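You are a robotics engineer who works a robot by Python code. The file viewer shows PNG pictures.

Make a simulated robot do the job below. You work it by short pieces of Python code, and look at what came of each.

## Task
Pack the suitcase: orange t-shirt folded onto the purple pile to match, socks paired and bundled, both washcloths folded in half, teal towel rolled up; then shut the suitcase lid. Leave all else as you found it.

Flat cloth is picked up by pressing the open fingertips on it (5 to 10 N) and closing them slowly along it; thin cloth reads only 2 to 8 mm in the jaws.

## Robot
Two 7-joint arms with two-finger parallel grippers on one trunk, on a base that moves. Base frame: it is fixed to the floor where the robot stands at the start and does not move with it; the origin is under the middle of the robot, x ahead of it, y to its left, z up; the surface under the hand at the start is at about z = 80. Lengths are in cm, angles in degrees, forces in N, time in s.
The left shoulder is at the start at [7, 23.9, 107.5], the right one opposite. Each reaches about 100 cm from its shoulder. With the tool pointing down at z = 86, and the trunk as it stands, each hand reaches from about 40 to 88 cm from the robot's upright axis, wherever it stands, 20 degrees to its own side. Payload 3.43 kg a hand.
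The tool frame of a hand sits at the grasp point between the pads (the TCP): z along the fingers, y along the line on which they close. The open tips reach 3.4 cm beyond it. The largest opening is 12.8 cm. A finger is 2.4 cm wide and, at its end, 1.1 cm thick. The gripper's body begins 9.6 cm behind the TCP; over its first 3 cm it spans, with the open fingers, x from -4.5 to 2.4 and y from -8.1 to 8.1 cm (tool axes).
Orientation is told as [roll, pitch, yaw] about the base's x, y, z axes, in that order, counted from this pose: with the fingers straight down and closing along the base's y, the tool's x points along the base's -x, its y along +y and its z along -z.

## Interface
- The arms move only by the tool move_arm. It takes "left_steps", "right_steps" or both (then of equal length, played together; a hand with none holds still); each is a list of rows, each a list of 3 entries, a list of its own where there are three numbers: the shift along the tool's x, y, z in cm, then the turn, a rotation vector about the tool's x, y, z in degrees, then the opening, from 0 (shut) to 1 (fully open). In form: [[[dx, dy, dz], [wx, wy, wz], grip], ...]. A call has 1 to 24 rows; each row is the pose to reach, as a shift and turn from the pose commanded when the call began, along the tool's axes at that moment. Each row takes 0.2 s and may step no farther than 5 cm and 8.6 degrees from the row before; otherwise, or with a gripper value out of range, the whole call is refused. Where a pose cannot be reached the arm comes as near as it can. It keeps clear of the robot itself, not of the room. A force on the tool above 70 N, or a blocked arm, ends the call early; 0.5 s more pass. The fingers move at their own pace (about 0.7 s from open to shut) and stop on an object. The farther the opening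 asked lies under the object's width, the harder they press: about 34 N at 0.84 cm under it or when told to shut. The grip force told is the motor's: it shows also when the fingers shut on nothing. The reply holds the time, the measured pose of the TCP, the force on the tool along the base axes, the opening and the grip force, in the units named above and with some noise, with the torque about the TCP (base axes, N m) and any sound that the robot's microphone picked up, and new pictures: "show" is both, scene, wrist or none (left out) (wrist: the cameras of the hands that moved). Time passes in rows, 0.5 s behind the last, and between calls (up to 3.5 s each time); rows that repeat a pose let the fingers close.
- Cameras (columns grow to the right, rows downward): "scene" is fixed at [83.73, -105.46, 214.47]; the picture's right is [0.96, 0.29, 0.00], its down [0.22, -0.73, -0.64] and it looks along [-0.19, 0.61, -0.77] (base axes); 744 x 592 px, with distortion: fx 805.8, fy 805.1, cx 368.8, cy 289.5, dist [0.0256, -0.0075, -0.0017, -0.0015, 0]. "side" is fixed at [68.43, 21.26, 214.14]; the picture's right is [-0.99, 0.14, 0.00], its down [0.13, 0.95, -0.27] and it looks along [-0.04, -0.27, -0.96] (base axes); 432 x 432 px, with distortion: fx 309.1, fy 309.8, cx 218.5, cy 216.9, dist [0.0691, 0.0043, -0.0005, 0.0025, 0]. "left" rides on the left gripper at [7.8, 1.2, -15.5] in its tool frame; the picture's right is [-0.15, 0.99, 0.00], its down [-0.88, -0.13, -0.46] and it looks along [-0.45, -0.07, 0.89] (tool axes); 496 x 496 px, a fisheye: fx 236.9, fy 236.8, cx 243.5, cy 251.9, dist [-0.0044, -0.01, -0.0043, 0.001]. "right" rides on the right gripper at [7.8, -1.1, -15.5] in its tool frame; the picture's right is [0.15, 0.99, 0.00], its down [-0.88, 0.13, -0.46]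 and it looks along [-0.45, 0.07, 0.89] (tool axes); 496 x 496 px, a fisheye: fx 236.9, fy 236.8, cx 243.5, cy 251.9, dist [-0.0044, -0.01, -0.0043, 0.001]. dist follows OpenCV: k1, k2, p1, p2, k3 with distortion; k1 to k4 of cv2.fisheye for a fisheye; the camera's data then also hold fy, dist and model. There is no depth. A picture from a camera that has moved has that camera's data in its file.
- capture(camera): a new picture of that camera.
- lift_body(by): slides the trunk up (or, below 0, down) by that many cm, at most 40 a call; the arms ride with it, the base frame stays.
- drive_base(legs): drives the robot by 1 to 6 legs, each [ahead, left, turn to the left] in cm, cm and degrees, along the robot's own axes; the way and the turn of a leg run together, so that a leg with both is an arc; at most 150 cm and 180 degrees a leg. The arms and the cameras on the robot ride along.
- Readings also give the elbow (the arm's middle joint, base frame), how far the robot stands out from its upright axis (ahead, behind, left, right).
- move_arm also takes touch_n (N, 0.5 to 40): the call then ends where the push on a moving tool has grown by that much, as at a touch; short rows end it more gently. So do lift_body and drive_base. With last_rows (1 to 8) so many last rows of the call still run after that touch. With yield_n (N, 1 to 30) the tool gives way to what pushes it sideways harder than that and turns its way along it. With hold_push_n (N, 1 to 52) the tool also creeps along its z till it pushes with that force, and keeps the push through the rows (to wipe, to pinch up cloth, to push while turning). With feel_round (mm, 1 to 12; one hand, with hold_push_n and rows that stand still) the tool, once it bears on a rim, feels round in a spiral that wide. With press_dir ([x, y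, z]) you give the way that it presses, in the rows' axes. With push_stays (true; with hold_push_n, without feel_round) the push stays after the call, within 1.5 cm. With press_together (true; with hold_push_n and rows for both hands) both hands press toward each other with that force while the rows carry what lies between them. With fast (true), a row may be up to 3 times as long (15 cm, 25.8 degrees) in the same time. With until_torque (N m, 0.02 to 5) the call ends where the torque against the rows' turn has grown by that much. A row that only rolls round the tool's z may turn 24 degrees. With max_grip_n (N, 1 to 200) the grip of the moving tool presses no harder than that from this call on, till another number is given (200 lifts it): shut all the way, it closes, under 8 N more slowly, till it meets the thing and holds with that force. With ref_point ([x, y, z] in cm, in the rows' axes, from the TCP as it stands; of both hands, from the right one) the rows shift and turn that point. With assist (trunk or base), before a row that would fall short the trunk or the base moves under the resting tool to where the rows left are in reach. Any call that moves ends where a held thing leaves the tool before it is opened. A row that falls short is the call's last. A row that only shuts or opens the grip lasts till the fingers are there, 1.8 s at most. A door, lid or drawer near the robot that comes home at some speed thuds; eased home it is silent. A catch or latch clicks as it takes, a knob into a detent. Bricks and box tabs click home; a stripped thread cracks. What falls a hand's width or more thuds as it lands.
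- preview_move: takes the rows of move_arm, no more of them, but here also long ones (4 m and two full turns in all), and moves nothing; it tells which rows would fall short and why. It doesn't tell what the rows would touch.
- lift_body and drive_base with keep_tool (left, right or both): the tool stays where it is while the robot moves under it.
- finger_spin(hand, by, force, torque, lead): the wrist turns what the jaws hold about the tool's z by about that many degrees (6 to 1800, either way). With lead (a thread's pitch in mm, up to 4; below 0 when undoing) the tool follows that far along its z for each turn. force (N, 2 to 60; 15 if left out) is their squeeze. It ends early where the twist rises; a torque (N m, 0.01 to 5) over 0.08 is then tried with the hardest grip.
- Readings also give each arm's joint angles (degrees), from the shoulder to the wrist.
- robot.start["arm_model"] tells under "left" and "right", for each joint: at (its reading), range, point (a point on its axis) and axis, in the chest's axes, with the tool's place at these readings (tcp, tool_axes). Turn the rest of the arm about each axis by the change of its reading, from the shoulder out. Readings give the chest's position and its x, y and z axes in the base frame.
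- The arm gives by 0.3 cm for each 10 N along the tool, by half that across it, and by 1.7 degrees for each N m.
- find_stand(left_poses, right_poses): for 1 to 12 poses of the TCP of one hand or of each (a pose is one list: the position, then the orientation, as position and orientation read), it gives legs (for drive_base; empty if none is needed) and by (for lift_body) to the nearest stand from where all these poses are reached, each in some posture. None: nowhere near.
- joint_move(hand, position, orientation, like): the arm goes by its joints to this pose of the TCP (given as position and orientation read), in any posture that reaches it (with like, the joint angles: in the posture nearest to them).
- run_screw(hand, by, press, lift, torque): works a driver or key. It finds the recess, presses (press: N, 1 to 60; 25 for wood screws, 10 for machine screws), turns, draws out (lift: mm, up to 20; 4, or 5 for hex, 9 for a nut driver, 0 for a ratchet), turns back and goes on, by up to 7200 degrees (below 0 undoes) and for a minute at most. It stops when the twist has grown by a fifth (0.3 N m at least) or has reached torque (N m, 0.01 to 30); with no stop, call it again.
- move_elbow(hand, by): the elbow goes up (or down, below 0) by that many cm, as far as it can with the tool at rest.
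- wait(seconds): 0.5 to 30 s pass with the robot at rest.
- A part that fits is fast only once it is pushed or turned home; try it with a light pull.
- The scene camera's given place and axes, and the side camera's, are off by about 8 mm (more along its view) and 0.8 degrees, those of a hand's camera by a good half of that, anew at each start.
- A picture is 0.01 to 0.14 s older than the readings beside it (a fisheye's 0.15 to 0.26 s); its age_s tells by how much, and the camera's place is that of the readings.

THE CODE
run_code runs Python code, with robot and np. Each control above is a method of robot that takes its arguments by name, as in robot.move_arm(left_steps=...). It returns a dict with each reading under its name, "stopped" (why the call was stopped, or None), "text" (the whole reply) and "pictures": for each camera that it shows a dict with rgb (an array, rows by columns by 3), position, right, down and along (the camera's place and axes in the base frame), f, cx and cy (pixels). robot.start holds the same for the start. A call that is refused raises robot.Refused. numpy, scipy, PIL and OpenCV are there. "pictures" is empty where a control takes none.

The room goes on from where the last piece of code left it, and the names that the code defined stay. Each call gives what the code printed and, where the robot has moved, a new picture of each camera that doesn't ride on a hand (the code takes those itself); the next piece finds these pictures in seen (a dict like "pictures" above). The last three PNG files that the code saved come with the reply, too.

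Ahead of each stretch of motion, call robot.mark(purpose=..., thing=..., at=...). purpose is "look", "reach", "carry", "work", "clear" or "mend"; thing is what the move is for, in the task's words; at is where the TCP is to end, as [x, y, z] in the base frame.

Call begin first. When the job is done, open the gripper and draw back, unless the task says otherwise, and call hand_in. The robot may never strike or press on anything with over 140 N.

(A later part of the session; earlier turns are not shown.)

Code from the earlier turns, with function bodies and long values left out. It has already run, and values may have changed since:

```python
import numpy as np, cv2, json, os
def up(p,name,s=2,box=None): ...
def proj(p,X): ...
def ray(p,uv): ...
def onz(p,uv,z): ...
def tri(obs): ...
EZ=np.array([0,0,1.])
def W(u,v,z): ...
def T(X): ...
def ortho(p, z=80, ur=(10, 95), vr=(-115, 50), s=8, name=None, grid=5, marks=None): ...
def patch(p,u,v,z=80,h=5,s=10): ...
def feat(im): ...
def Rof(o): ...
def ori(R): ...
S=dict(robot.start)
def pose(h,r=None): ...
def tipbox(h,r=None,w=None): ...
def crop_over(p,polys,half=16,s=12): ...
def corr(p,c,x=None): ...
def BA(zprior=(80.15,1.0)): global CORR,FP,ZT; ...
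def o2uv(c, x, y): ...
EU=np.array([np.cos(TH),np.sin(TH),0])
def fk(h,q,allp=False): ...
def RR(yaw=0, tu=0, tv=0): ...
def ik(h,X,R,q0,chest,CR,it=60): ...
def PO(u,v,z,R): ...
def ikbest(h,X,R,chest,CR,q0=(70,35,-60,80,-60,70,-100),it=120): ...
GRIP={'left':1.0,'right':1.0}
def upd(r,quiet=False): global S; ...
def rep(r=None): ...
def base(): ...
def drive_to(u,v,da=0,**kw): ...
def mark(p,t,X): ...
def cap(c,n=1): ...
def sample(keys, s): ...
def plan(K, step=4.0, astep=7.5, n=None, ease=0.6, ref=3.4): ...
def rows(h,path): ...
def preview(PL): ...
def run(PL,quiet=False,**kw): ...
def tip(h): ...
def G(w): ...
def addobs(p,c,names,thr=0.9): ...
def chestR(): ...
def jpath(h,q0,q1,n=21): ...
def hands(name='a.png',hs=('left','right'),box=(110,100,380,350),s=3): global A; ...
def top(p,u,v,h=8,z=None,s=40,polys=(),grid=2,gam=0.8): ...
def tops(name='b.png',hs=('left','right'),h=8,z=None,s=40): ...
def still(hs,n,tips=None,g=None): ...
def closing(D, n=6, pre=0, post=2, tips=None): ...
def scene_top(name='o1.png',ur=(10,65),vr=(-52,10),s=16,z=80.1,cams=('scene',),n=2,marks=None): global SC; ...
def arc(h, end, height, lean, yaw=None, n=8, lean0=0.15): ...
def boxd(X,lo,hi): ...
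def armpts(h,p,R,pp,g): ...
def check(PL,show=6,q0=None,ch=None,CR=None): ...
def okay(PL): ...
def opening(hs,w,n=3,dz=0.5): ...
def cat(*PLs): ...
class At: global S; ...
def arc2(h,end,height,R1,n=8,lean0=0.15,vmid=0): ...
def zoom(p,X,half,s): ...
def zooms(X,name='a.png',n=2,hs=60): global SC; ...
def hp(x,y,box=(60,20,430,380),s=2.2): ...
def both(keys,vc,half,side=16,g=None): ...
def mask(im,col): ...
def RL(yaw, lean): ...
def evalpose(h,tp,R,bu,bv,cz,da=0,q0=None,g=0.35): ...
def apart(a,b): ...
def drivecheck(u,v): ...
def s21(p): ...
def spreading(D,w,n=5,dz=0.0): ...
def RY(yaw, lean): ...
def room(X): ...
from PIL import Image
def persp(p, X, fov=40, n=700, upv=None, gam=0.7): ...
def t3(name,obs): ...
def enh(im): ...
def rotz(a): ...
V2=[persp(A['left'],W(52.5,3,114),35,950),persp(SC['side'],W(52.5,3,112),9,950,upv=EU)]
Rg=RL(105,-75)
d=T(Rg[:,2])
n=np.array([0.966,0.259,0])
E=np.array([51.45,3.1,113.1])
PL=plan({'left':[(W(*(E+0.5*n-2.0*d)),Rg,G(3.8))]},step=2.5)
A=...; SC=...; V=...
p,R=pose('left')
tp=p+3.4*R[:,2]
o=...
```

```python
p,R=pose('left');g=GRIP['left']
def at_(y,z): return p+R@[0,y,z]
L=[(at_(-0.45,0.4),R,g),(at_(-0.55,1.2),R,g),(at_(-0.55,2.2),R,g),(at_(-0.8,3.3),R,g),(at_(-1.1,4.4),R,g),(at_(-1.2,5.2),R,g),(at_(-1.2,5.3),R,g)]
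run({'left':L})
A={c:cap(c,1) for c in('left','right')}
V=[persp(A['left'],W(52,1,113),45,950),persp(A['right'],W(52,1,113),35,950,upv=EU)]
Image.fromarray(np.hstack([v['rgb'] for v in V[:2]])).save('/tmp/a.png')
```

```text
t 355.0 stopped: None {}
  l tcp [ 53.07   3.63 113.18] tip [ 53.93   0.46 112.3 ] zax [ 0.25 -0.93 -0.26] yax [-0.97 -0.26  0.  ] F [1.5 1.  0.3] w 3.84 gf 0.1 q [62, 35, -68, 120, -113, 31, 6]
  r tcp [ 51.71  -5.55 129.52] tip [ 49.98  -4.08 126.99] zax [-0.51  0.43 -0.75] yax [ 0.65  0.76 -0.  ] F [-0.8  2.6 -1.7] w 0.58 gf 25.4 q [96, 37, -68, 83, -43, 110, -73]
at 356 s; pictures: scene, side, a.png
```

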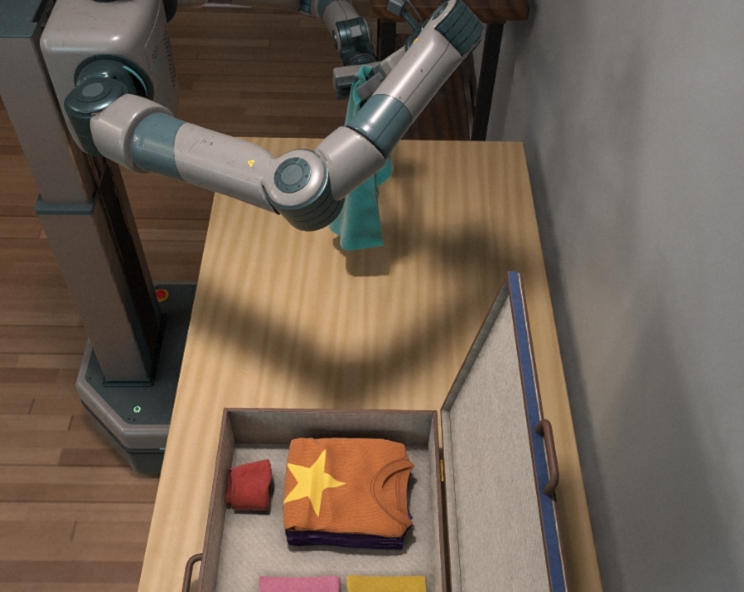

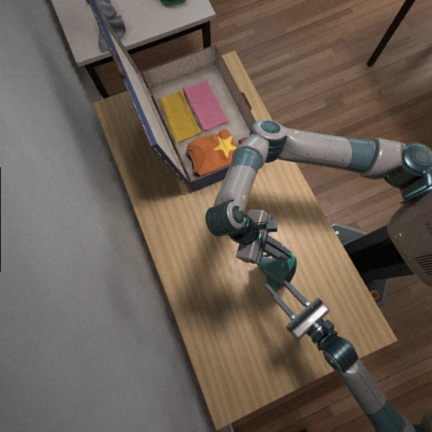

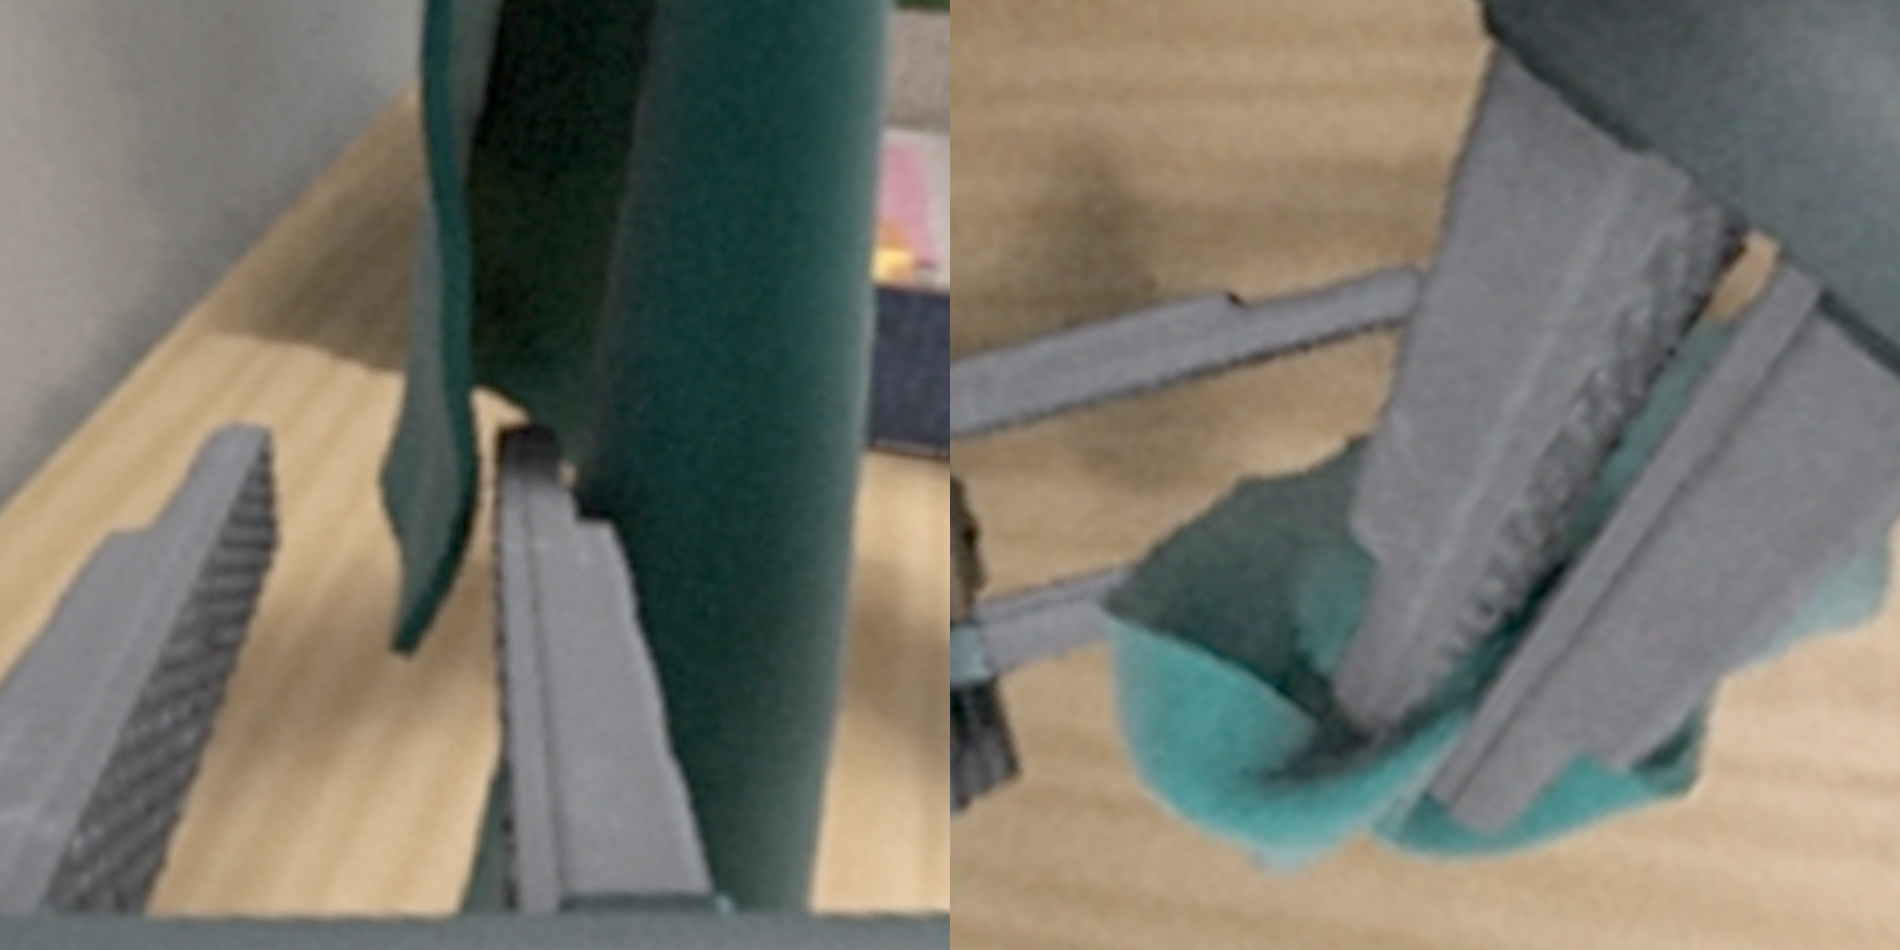

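```python
p,R=pose('left')
run(closing({'left':R[:,1]*0.6},n=4,post=3))
if S['left_grip_width']>0.1:
    PL=plan({'left':[(W(55,3.5,116),RR(98,-2,55),None),(W(56,6.5,120),RR(92,-3,35),None),(W(57,8,123),RR(90,-8,18),None)],
             'right':[(W(52,-6,126.5),RR(-55,12,-34),None),(W(55,-8,125),RR(-75,0,-28),None),(W(57,-10,123.5),RR(-90,-8,-20),None)]},step=2,astep=5)
    print(len(PL['left']))
    if okay(PL):
        mark('work','teal towel',PL['left'][-1][0])
        run(PL)
```

```text
t 357.5 stopped: None {}
  l tcp [ 52.12   3.34 113.11] tip [ 52.97   0.17 112.22] zax [ 0.25 -0.93 -0.26] yax [-0.97 -0.26  0.01] F [1.6 1.2 0.2] w 0.3 gf 34.3 q [61, 34, -67, 122, -116, 32, 8]
  r tcp [ 51.71  -5.55 129.51] tip [ 49.98  -4.08 126.98] zax [-0.51  0.43 -0.74] yax [ 0.65  0.76 -0.  ] F [-0.6  2.5 -1.8] w 0.58 gf 25.8 q [96, 37, -68, 83, -43, 110, -73]
15
 chk left ikerr 0.0 margin (23, np.int64(4)) {} qend [106, 21, -80, 96, -77, 85, -13]
 chk right ikerr 0.1 margin (6, np.int64(6)) {} qend [100, 49, -69, 103, -73, 94, -30]
 chk arms apart 10.2 row 14
15 rows: every row is in reach
t 362.2 stopped: None {}
  l tcp [ 56.5    9.06 126.22] tip [ 56.96   8.01 123.02] zax [ 0.14 -0.31 -0.94] yax [-0.99 -0.02 -0.14] F [ 0.   0.5 -0.2] w 0.29 gf 34.2 q [106, 21, -79, 97, -77, 85, -12]
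  r tcp [ 56.51 -11.04 126.71] tip [ 56.97  -9.87 123.55] zax [ 0.14  0.34 -0.93] yax [ 0.99 -0.02  0.14] F [ 0.4  0.9 -1. ] w 0.58 gf 25.7 q [106, 50, -78, 104, -70, 89, -32]
at 362 s; pictures: scene, side
```

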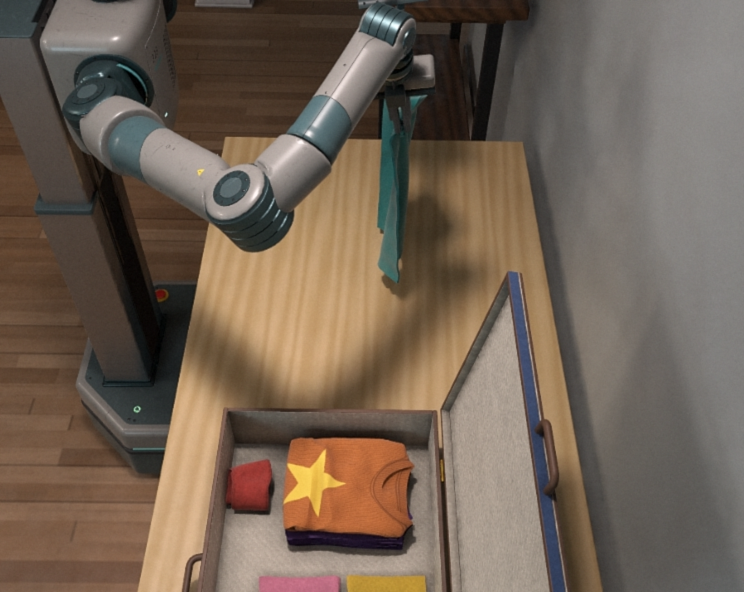

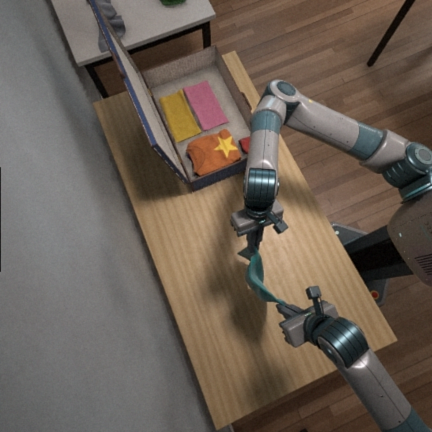

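```python
A={c:cap(c,1) for c in('left','right')};SC={c:cap(c,2) for c in('scene','side')}
X=W(57,-1,112)
V=[persp(A['left'],X,75,900,upv=EU),persp(A['right'],X,75,900,upv=EU),persp(SC['scene'],W(57,-1,104),20,900),persp(SC['side'],X,20,900,upv=EU)]
Image.fromarray(np.hstack([v['rgb'] for v in V[:2]])).save('/tmp/a.png')
Image.fromarray(np.hstack([v['rgb'] for v in V[2:]])).save('/tmp/b.png')
```

```text
at 366 s; pictures: a.png, b.png
```

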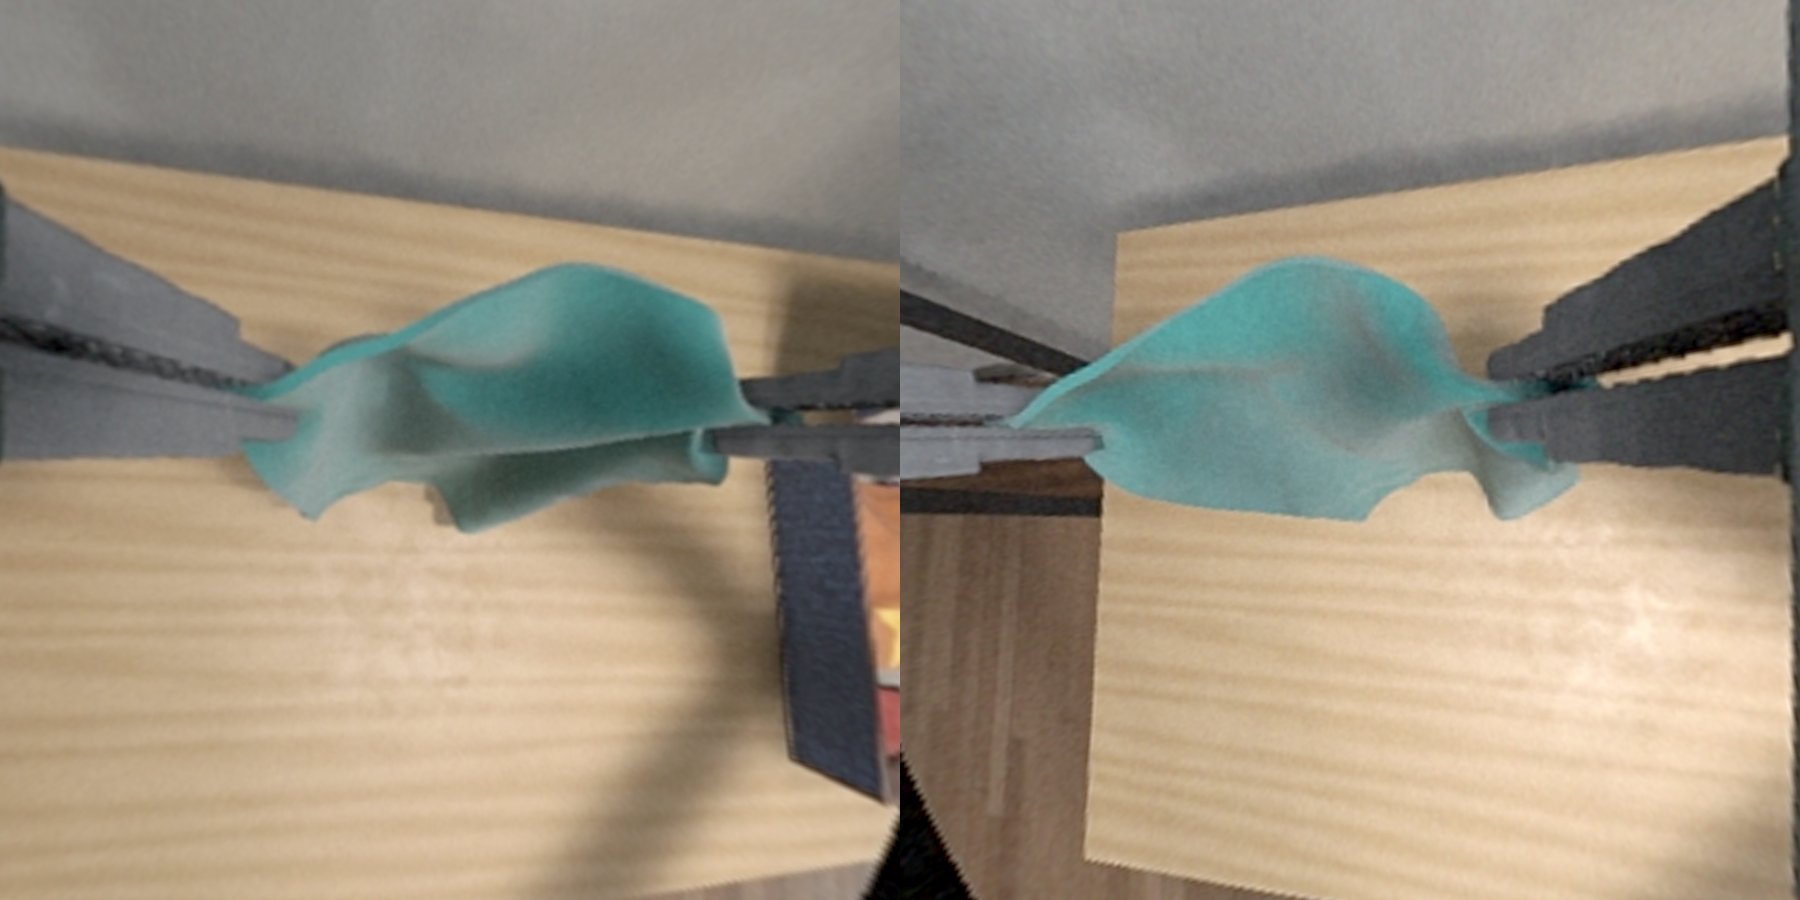

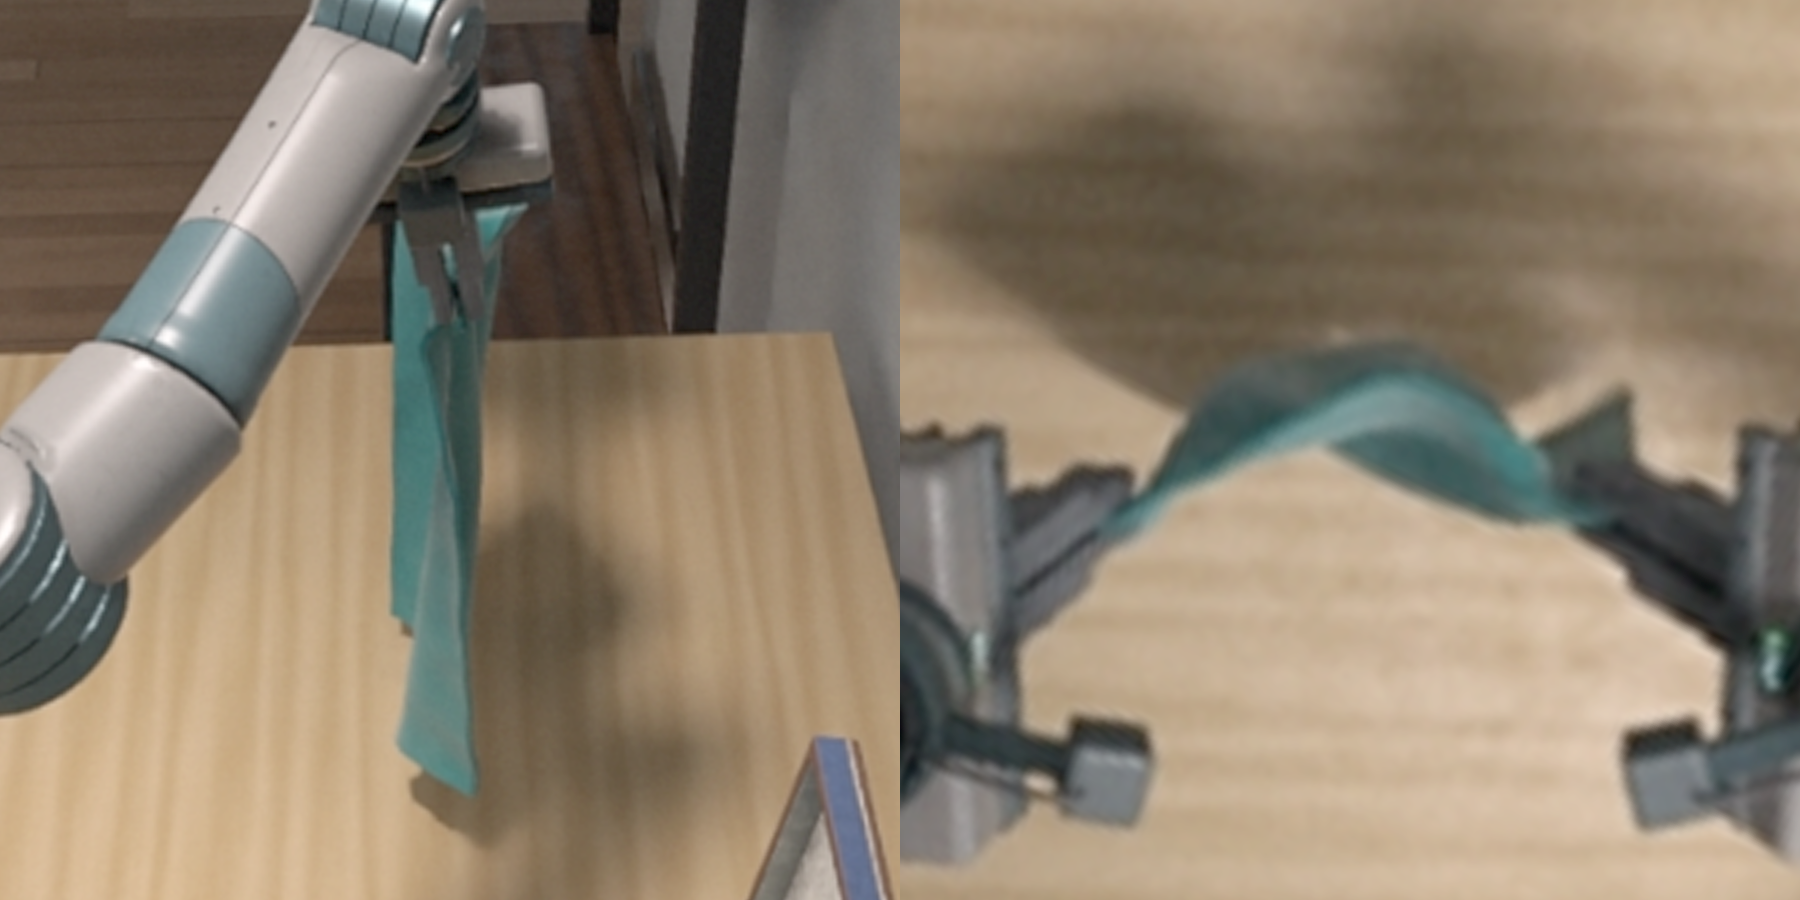

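```python
if drivecheck(-8,-5)>2:
    mark('carry','teal towel',W(73,5.5,126))
    drive_to(-8,-5)
    def two(keys,vc,half,side=14,g=None,du=0,dz=0):
        K=both(keys,vc,half,side,g)
        K['right']=[(X+du*EU+dz*EZ,R,gg) for X,R,gg in K['right']];return K
    PL=plan(two([(62,124,-17),(74,123,-28)],-5,10.6,side=14,dz=-0.5),step=2.2)
    print(len(PL['left']))
    if okay(PL):
        run(PL)
```

```text
drive clearance {'case': 35.4, 'lid': 20.8, 'wall': 29.7, 'table': 41.7, 'sidetable': 33.0}
t 368.2 stopped: None {}
  l tcp [ 51.6   -6.92 126.21] tip [ 52.05  -7.98 123.01] zax [ 0.13 -0.31 -0.94] yax [-0.99 -0.01 -0.14] F [0.8 0.7 0. ] w 0.29 gf 33.7 q [106, 21, -79, 97, -77, 85, -12]
  r tcp [ 51.35 -27.06 126.66] tip [ 51.84 -25.91 123.5 ] zax [ 0.14  0.34 -0.93] yax [ 0.99 -0.04  0.14] F [ 0.4  0.9 -0.7] w 0.58 gf 25.8 q [106, 50, -78, 104, -70, 89, -31]
base (array([-7.30862576, -4.76541598]), np.float64(0.05000000000000071)) [-5.45, -6.49, 127.39]
15
 chk left ikerr 0.1 margin (28, np.int64(6)) {} qend [103, 26, -82, 75, -95, 77, -39]
 chk right ikerr 0.1 margin (26, np.int64(6)) {} qend [103, 27, -84, 75, -94, 75, -40]
 chk arms apart 9.2 row 14
15 rows: every row is in reach
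t 373.0 stopped: None {}
  l tcp [ 72.41   6.43 125.91] tip [ 74.     5.64 123.01] zax [ 0.47 -0.23 -0.85] yax [-0.88 -0.06 -0.47] F [ 0.1 -1.2 -1.1] w 0.29 gf 34.5 q [102, 26, -81, 76, -96, 78, -39]
  r tcp [ 72.5  -16.53 125.42] tip [ 74.08 -15.75 122.51] zax [ 0.47  0.23 -0.85] yax [ 0.88 -0.06  0.47] F [ 0.6 -0.2 -0.7] w 0.58 gf 25.7 q [104, 27, -84, 76, -94, 76, -39]
at 373 s; pictures: scene, side
```

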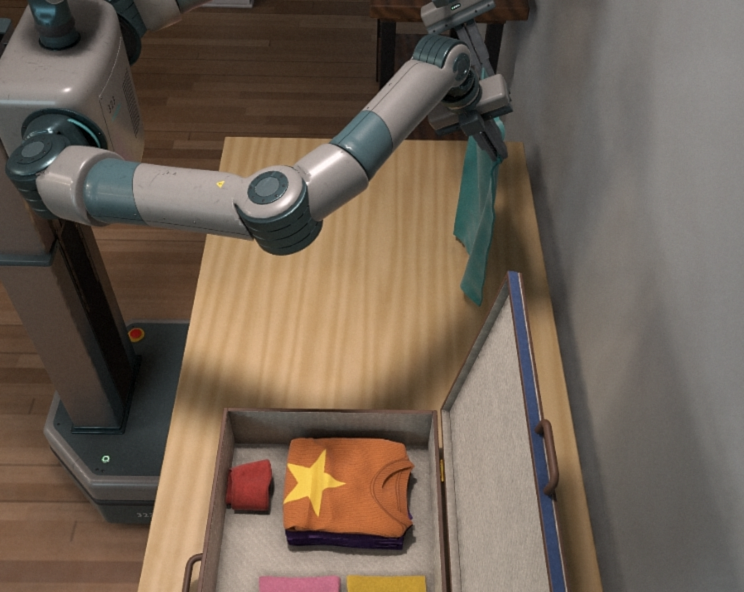

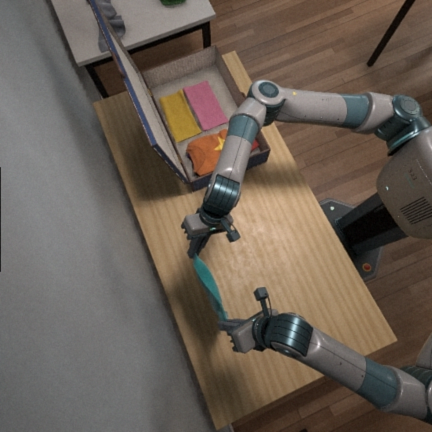

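```python
A={c:cap(c,1) for c in('left','right')};SC={c:cap(c,2) for c in('scene','side')}
X=W(74,-5,110)
V=[persp(A['left'],X,70,900,upv=EU),persp(A['right'],X,70,900,upv=EU),persp(SC['scene'],W(74,-5,104),20,900),persp(SC['side'],X,22,900,upv=EU)]
Image.fromarray(np.hstack([v['rgb'] for v in V[:2]])).save('/tmp/a.png')
Image.fromarray(np.hstack([v['rgb'] for v in V[2:]])).save('/tmp/b.png')
```

```text
at 376 s; pictures: a.png, b.png
```

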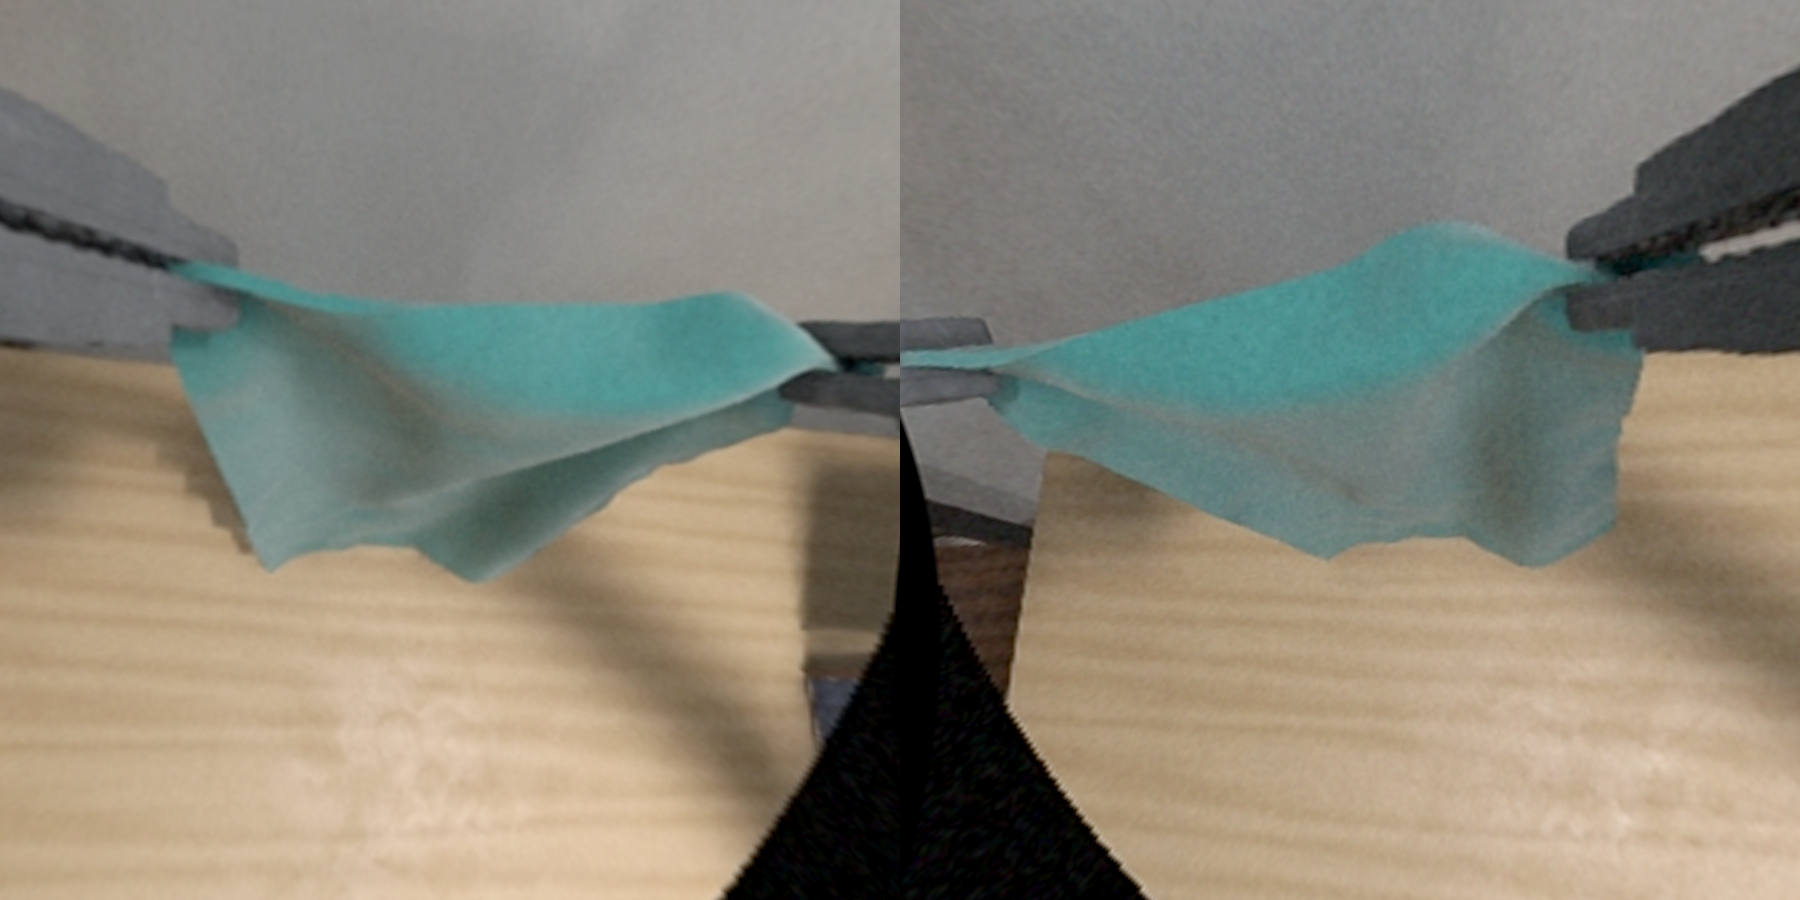

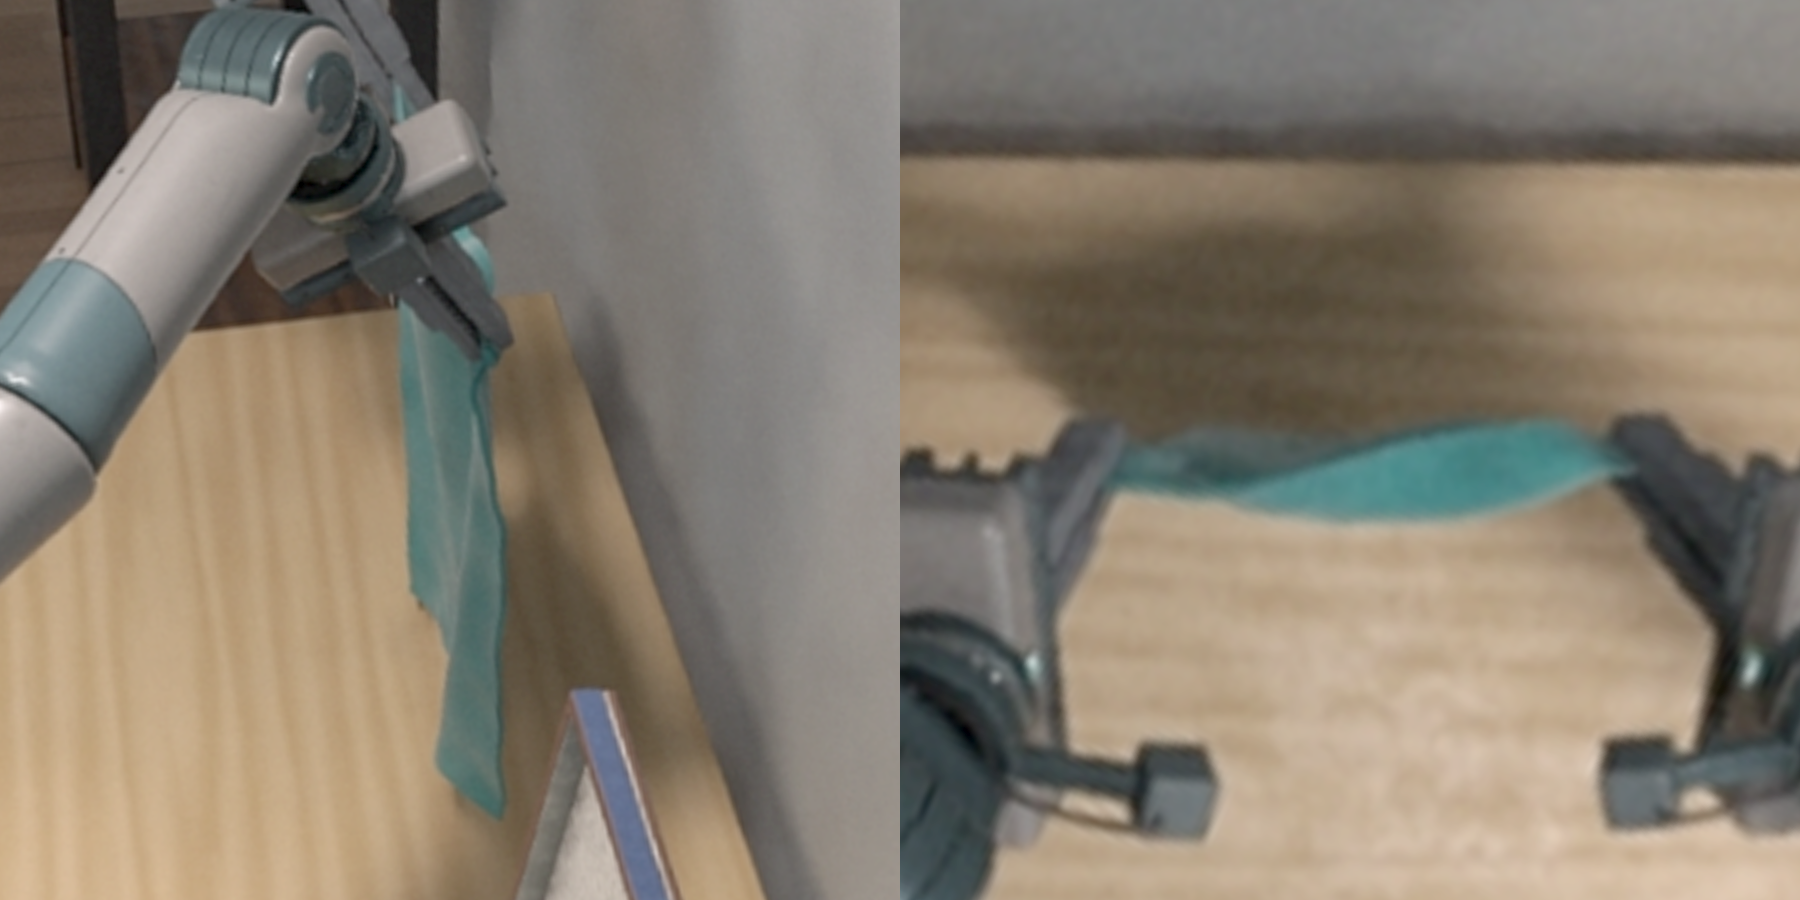

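```python
PL=plan(two([(70,119,-28),(58,108,-26),(46,97,-20),(37,89,-12),(34,86,-8)],-5,10.6,side=12,du=0.3,dz=-0.3),step=2.6)
print(len(PL['left']))
if okay(PL):
    mark('work','teal towel',PL['left'][-1][0])
    run(PL)
    hands('/tmp/a.png',box=(20,0,476,400),s=2)
    scene_top('/tmp/o1.png',ur=(25,80),vr=(-25,15),s=18,z=80.3,cams=('scene','side'),n=3)
```

```text
23
 chk left ikerr 0.0 margin (6, np.int64(4)) {} qend [72, 41, -100, 137, -125, 75, 10]
 chk right ikerr 0.0 margin (7, np.int64(4)) {} qend [74, 41, -103, 137, -126, 73, 10]
 chk arms apart 7.8 row 3
23 rows: every row is in reach
t 381.8 stopped: None {}
  l tcp [33.51  6.14 89.3 ] tip [33.99  5.43 86.01] zax [ 0.14 -0.21 -0.97] yax [-0.99 -0.02 -0.14] F [ 0.6  0.7 -0.1] w 0.29 gf 34.0 q [72, 40, -100, 137, -126, 75, 11]
  r tcp [ 33.75 -16.33  89.06] tip [ 34.2  -15.61  85.77] zax [ 0.13  0.21 -0.97] yax [ 0.99 -0.01  0.13] F [1.1 0.2 0. ] w 0.57 gf 25.0 q [74, 42, -102, 137, -125, 73, 10]
at 382 s; pictures: scene, side, a.png, o1.png
```

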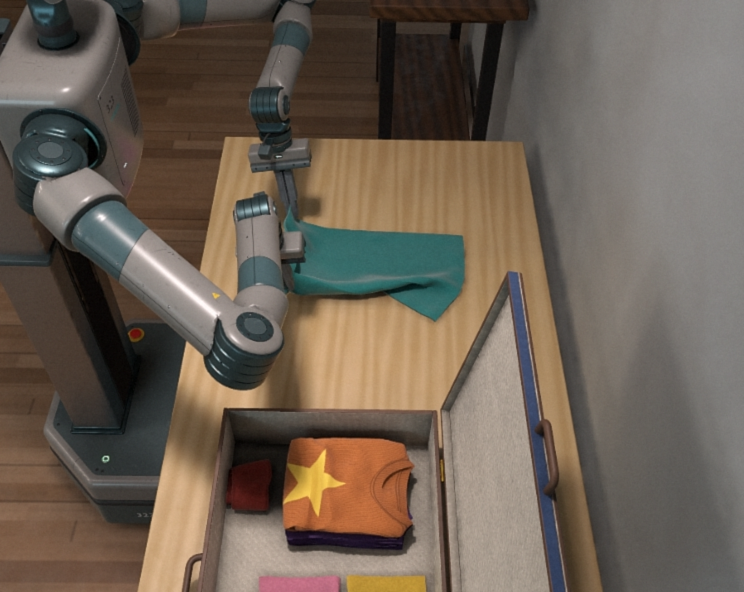

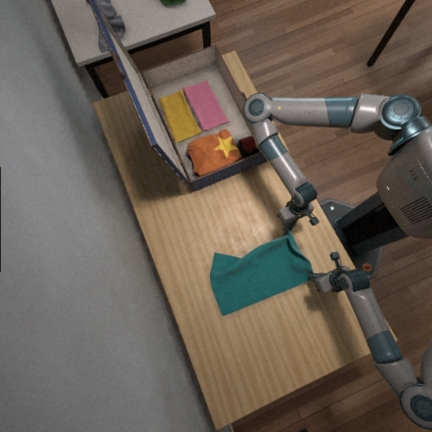

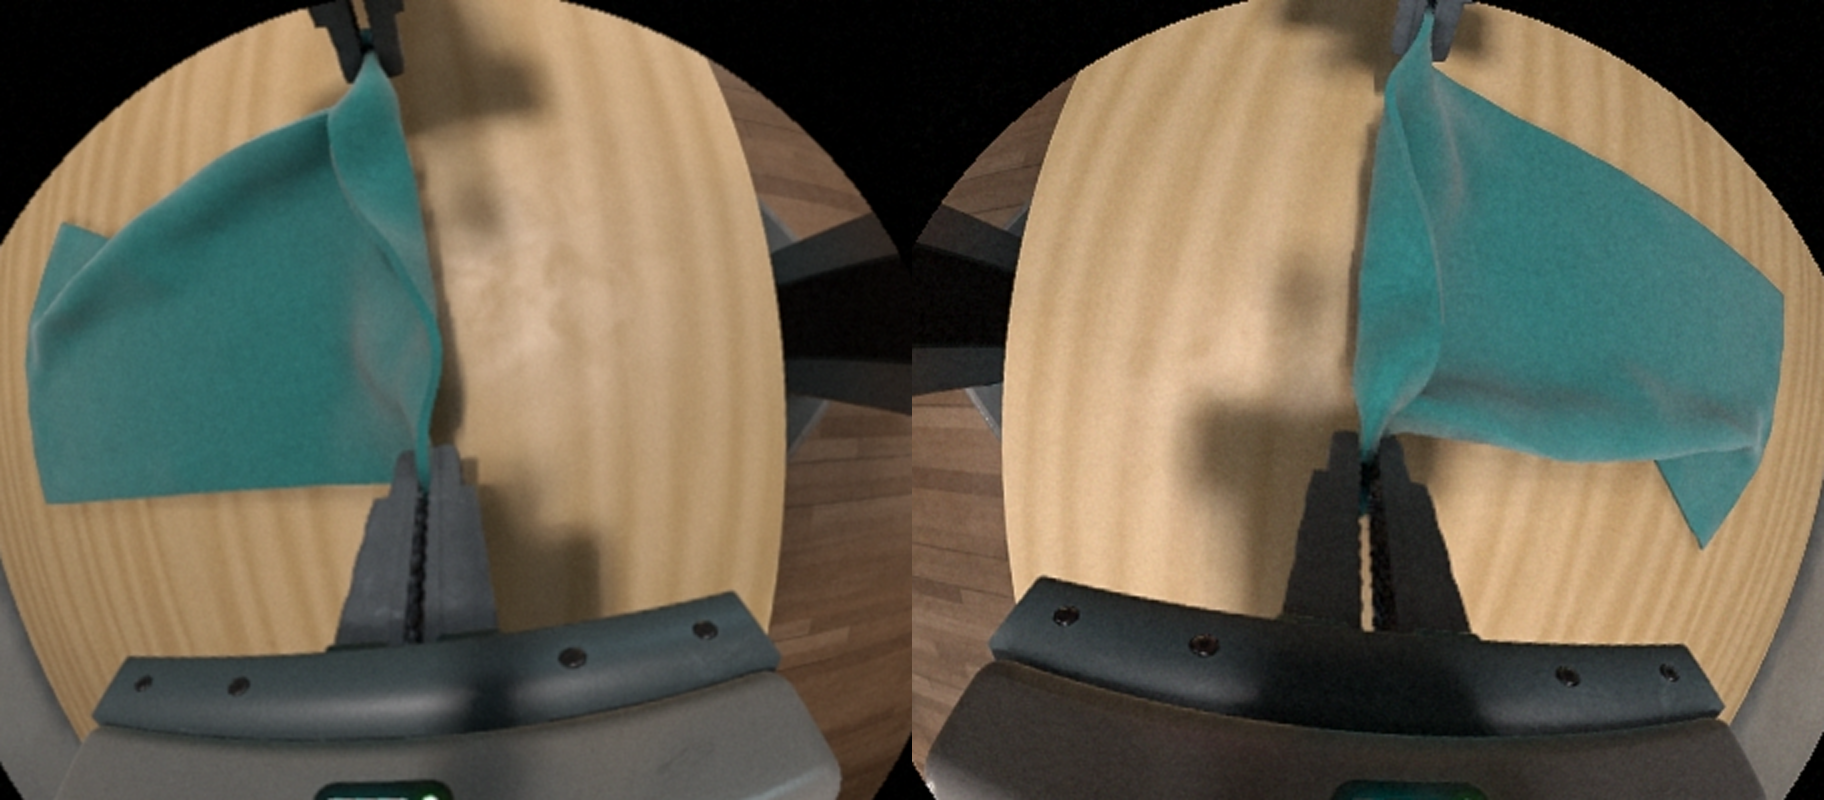

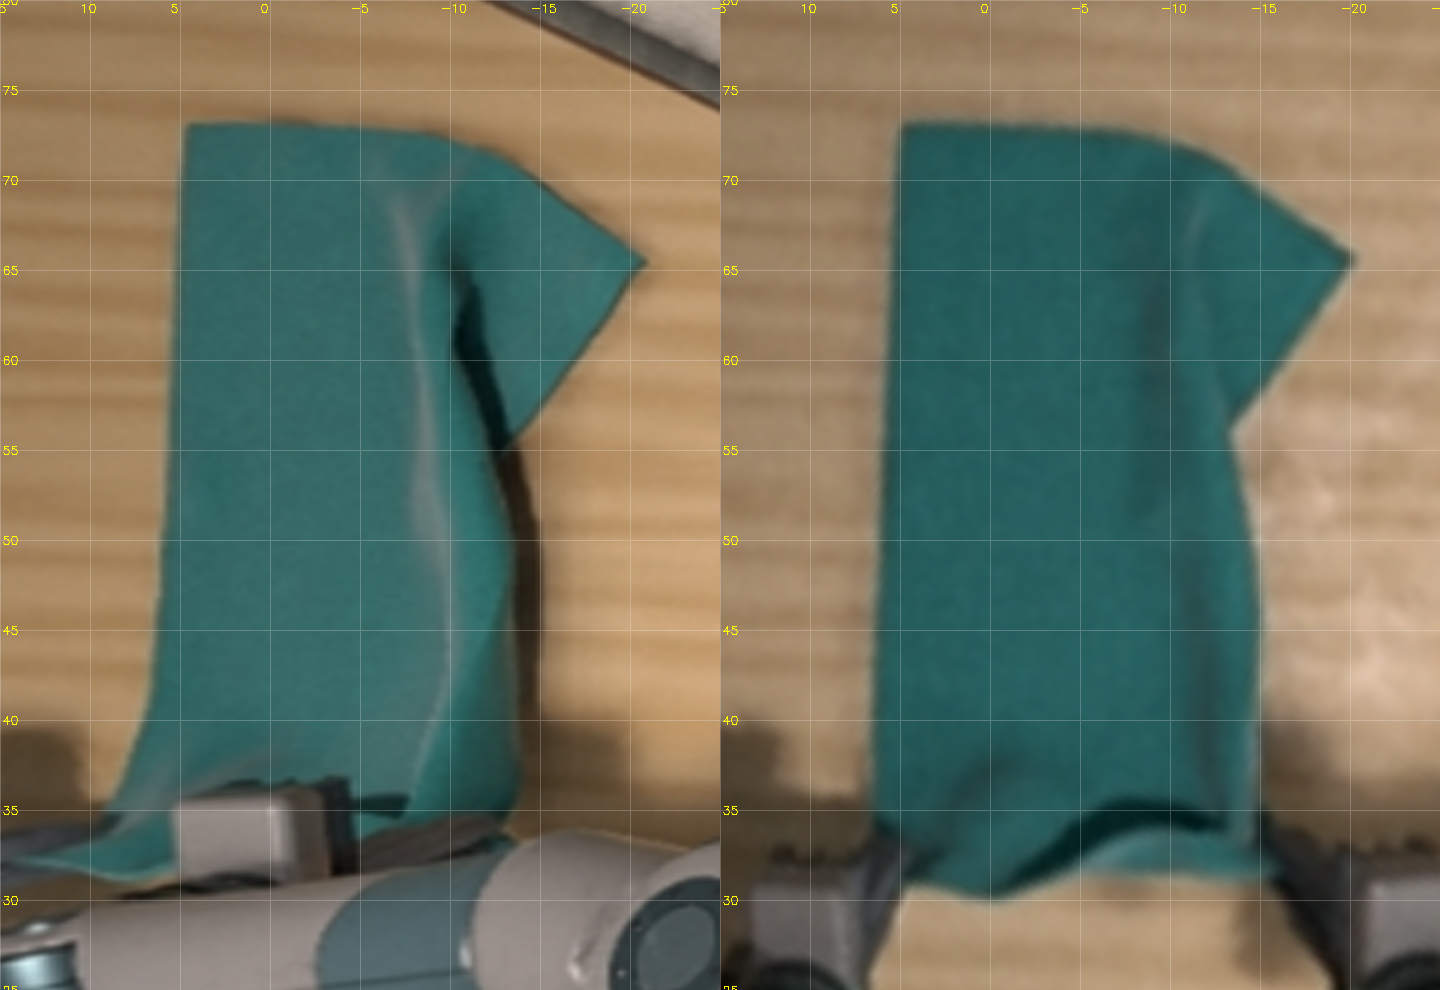

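```python
P1=plan(two([(33.3,83.5,-8)],-5,10.6,side=12),n=2)
with At(P1):
    P2=opening(('left','right'),4.3,n=3,dz=0.5)
with At(cat(P1,P2)):
    P3=plan({'left':[(W(34.5,6.5,90),None,None),(W(50,5,93),RR(90,-5,12),None),(W(66,2,90),RR(90,-2,12),None),(W(69.5,1.5,86),RL(90,-12),None)],
             'right':[(W(34.5,-17,90),None,None),(W(48,-17,93),RR(-103,-5,-12),None),(W(61,-16.7,90),RL(-120,-12),None),(W(64.7,-16.2,86),RL(-125.6,-12),None)]})
P=cat(P1,P2,P3)
print(len(P['left']))
if okay(P):
    mark('mend','teal towel',W(69.9,1,84))
    run(P)
    hands('/tmp/a.png',box=(20,0,476,400),s=2)
    Image.fromarray(np.hstack([top(A[c],66,-7,18,80.4,25,tipbox('left')+tipbox('right')) for c in('left','right')])).save('/tmp/b.png')
    scene_top('/tmp/o1.png',ur=(25,80),vr=(-25,15),s=18,z=80.3,cams=('scene','side'),n=3)
```

```text
18
 chk left ikerr 0.0 margin (5, np.int64(4)) {} qend [78, 11, -91, 48, -86, 73, -55]
 chk right ikerr 0.0 margin (4, np.int64(4)) {} qend [79, 26, -95, 77, -97, 67, -3]
 chk arms apart 5.1 row 17
18 rows: every row is in reach
t 386.0 stopped: None {}
  l tcp [69.49  2.07 89.29] tip [69.48  1.35 85.97] zax [-0.   -0.21 -0.98] yax [-1.  0.  0.] F [0.7 0.9 0.5] w 4.31 gf 0.1 q [78, 12, -90, 50, -87, 73, -54]
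  r tcp [ 64.25 -16.92  89.39] tip [ 64.67 -16.33  86.07] zax [ 0.12  0.17 -0.98] yax [ 0.81 -0.58  0.  ] F [ 0.4  0.2 -0.2] w 4.3 gf 0.1 q [78, 27, -93, 79, -98, 67, -2]
at 386 s; pictures: scene, side, a.png, b.png, o1.png
```

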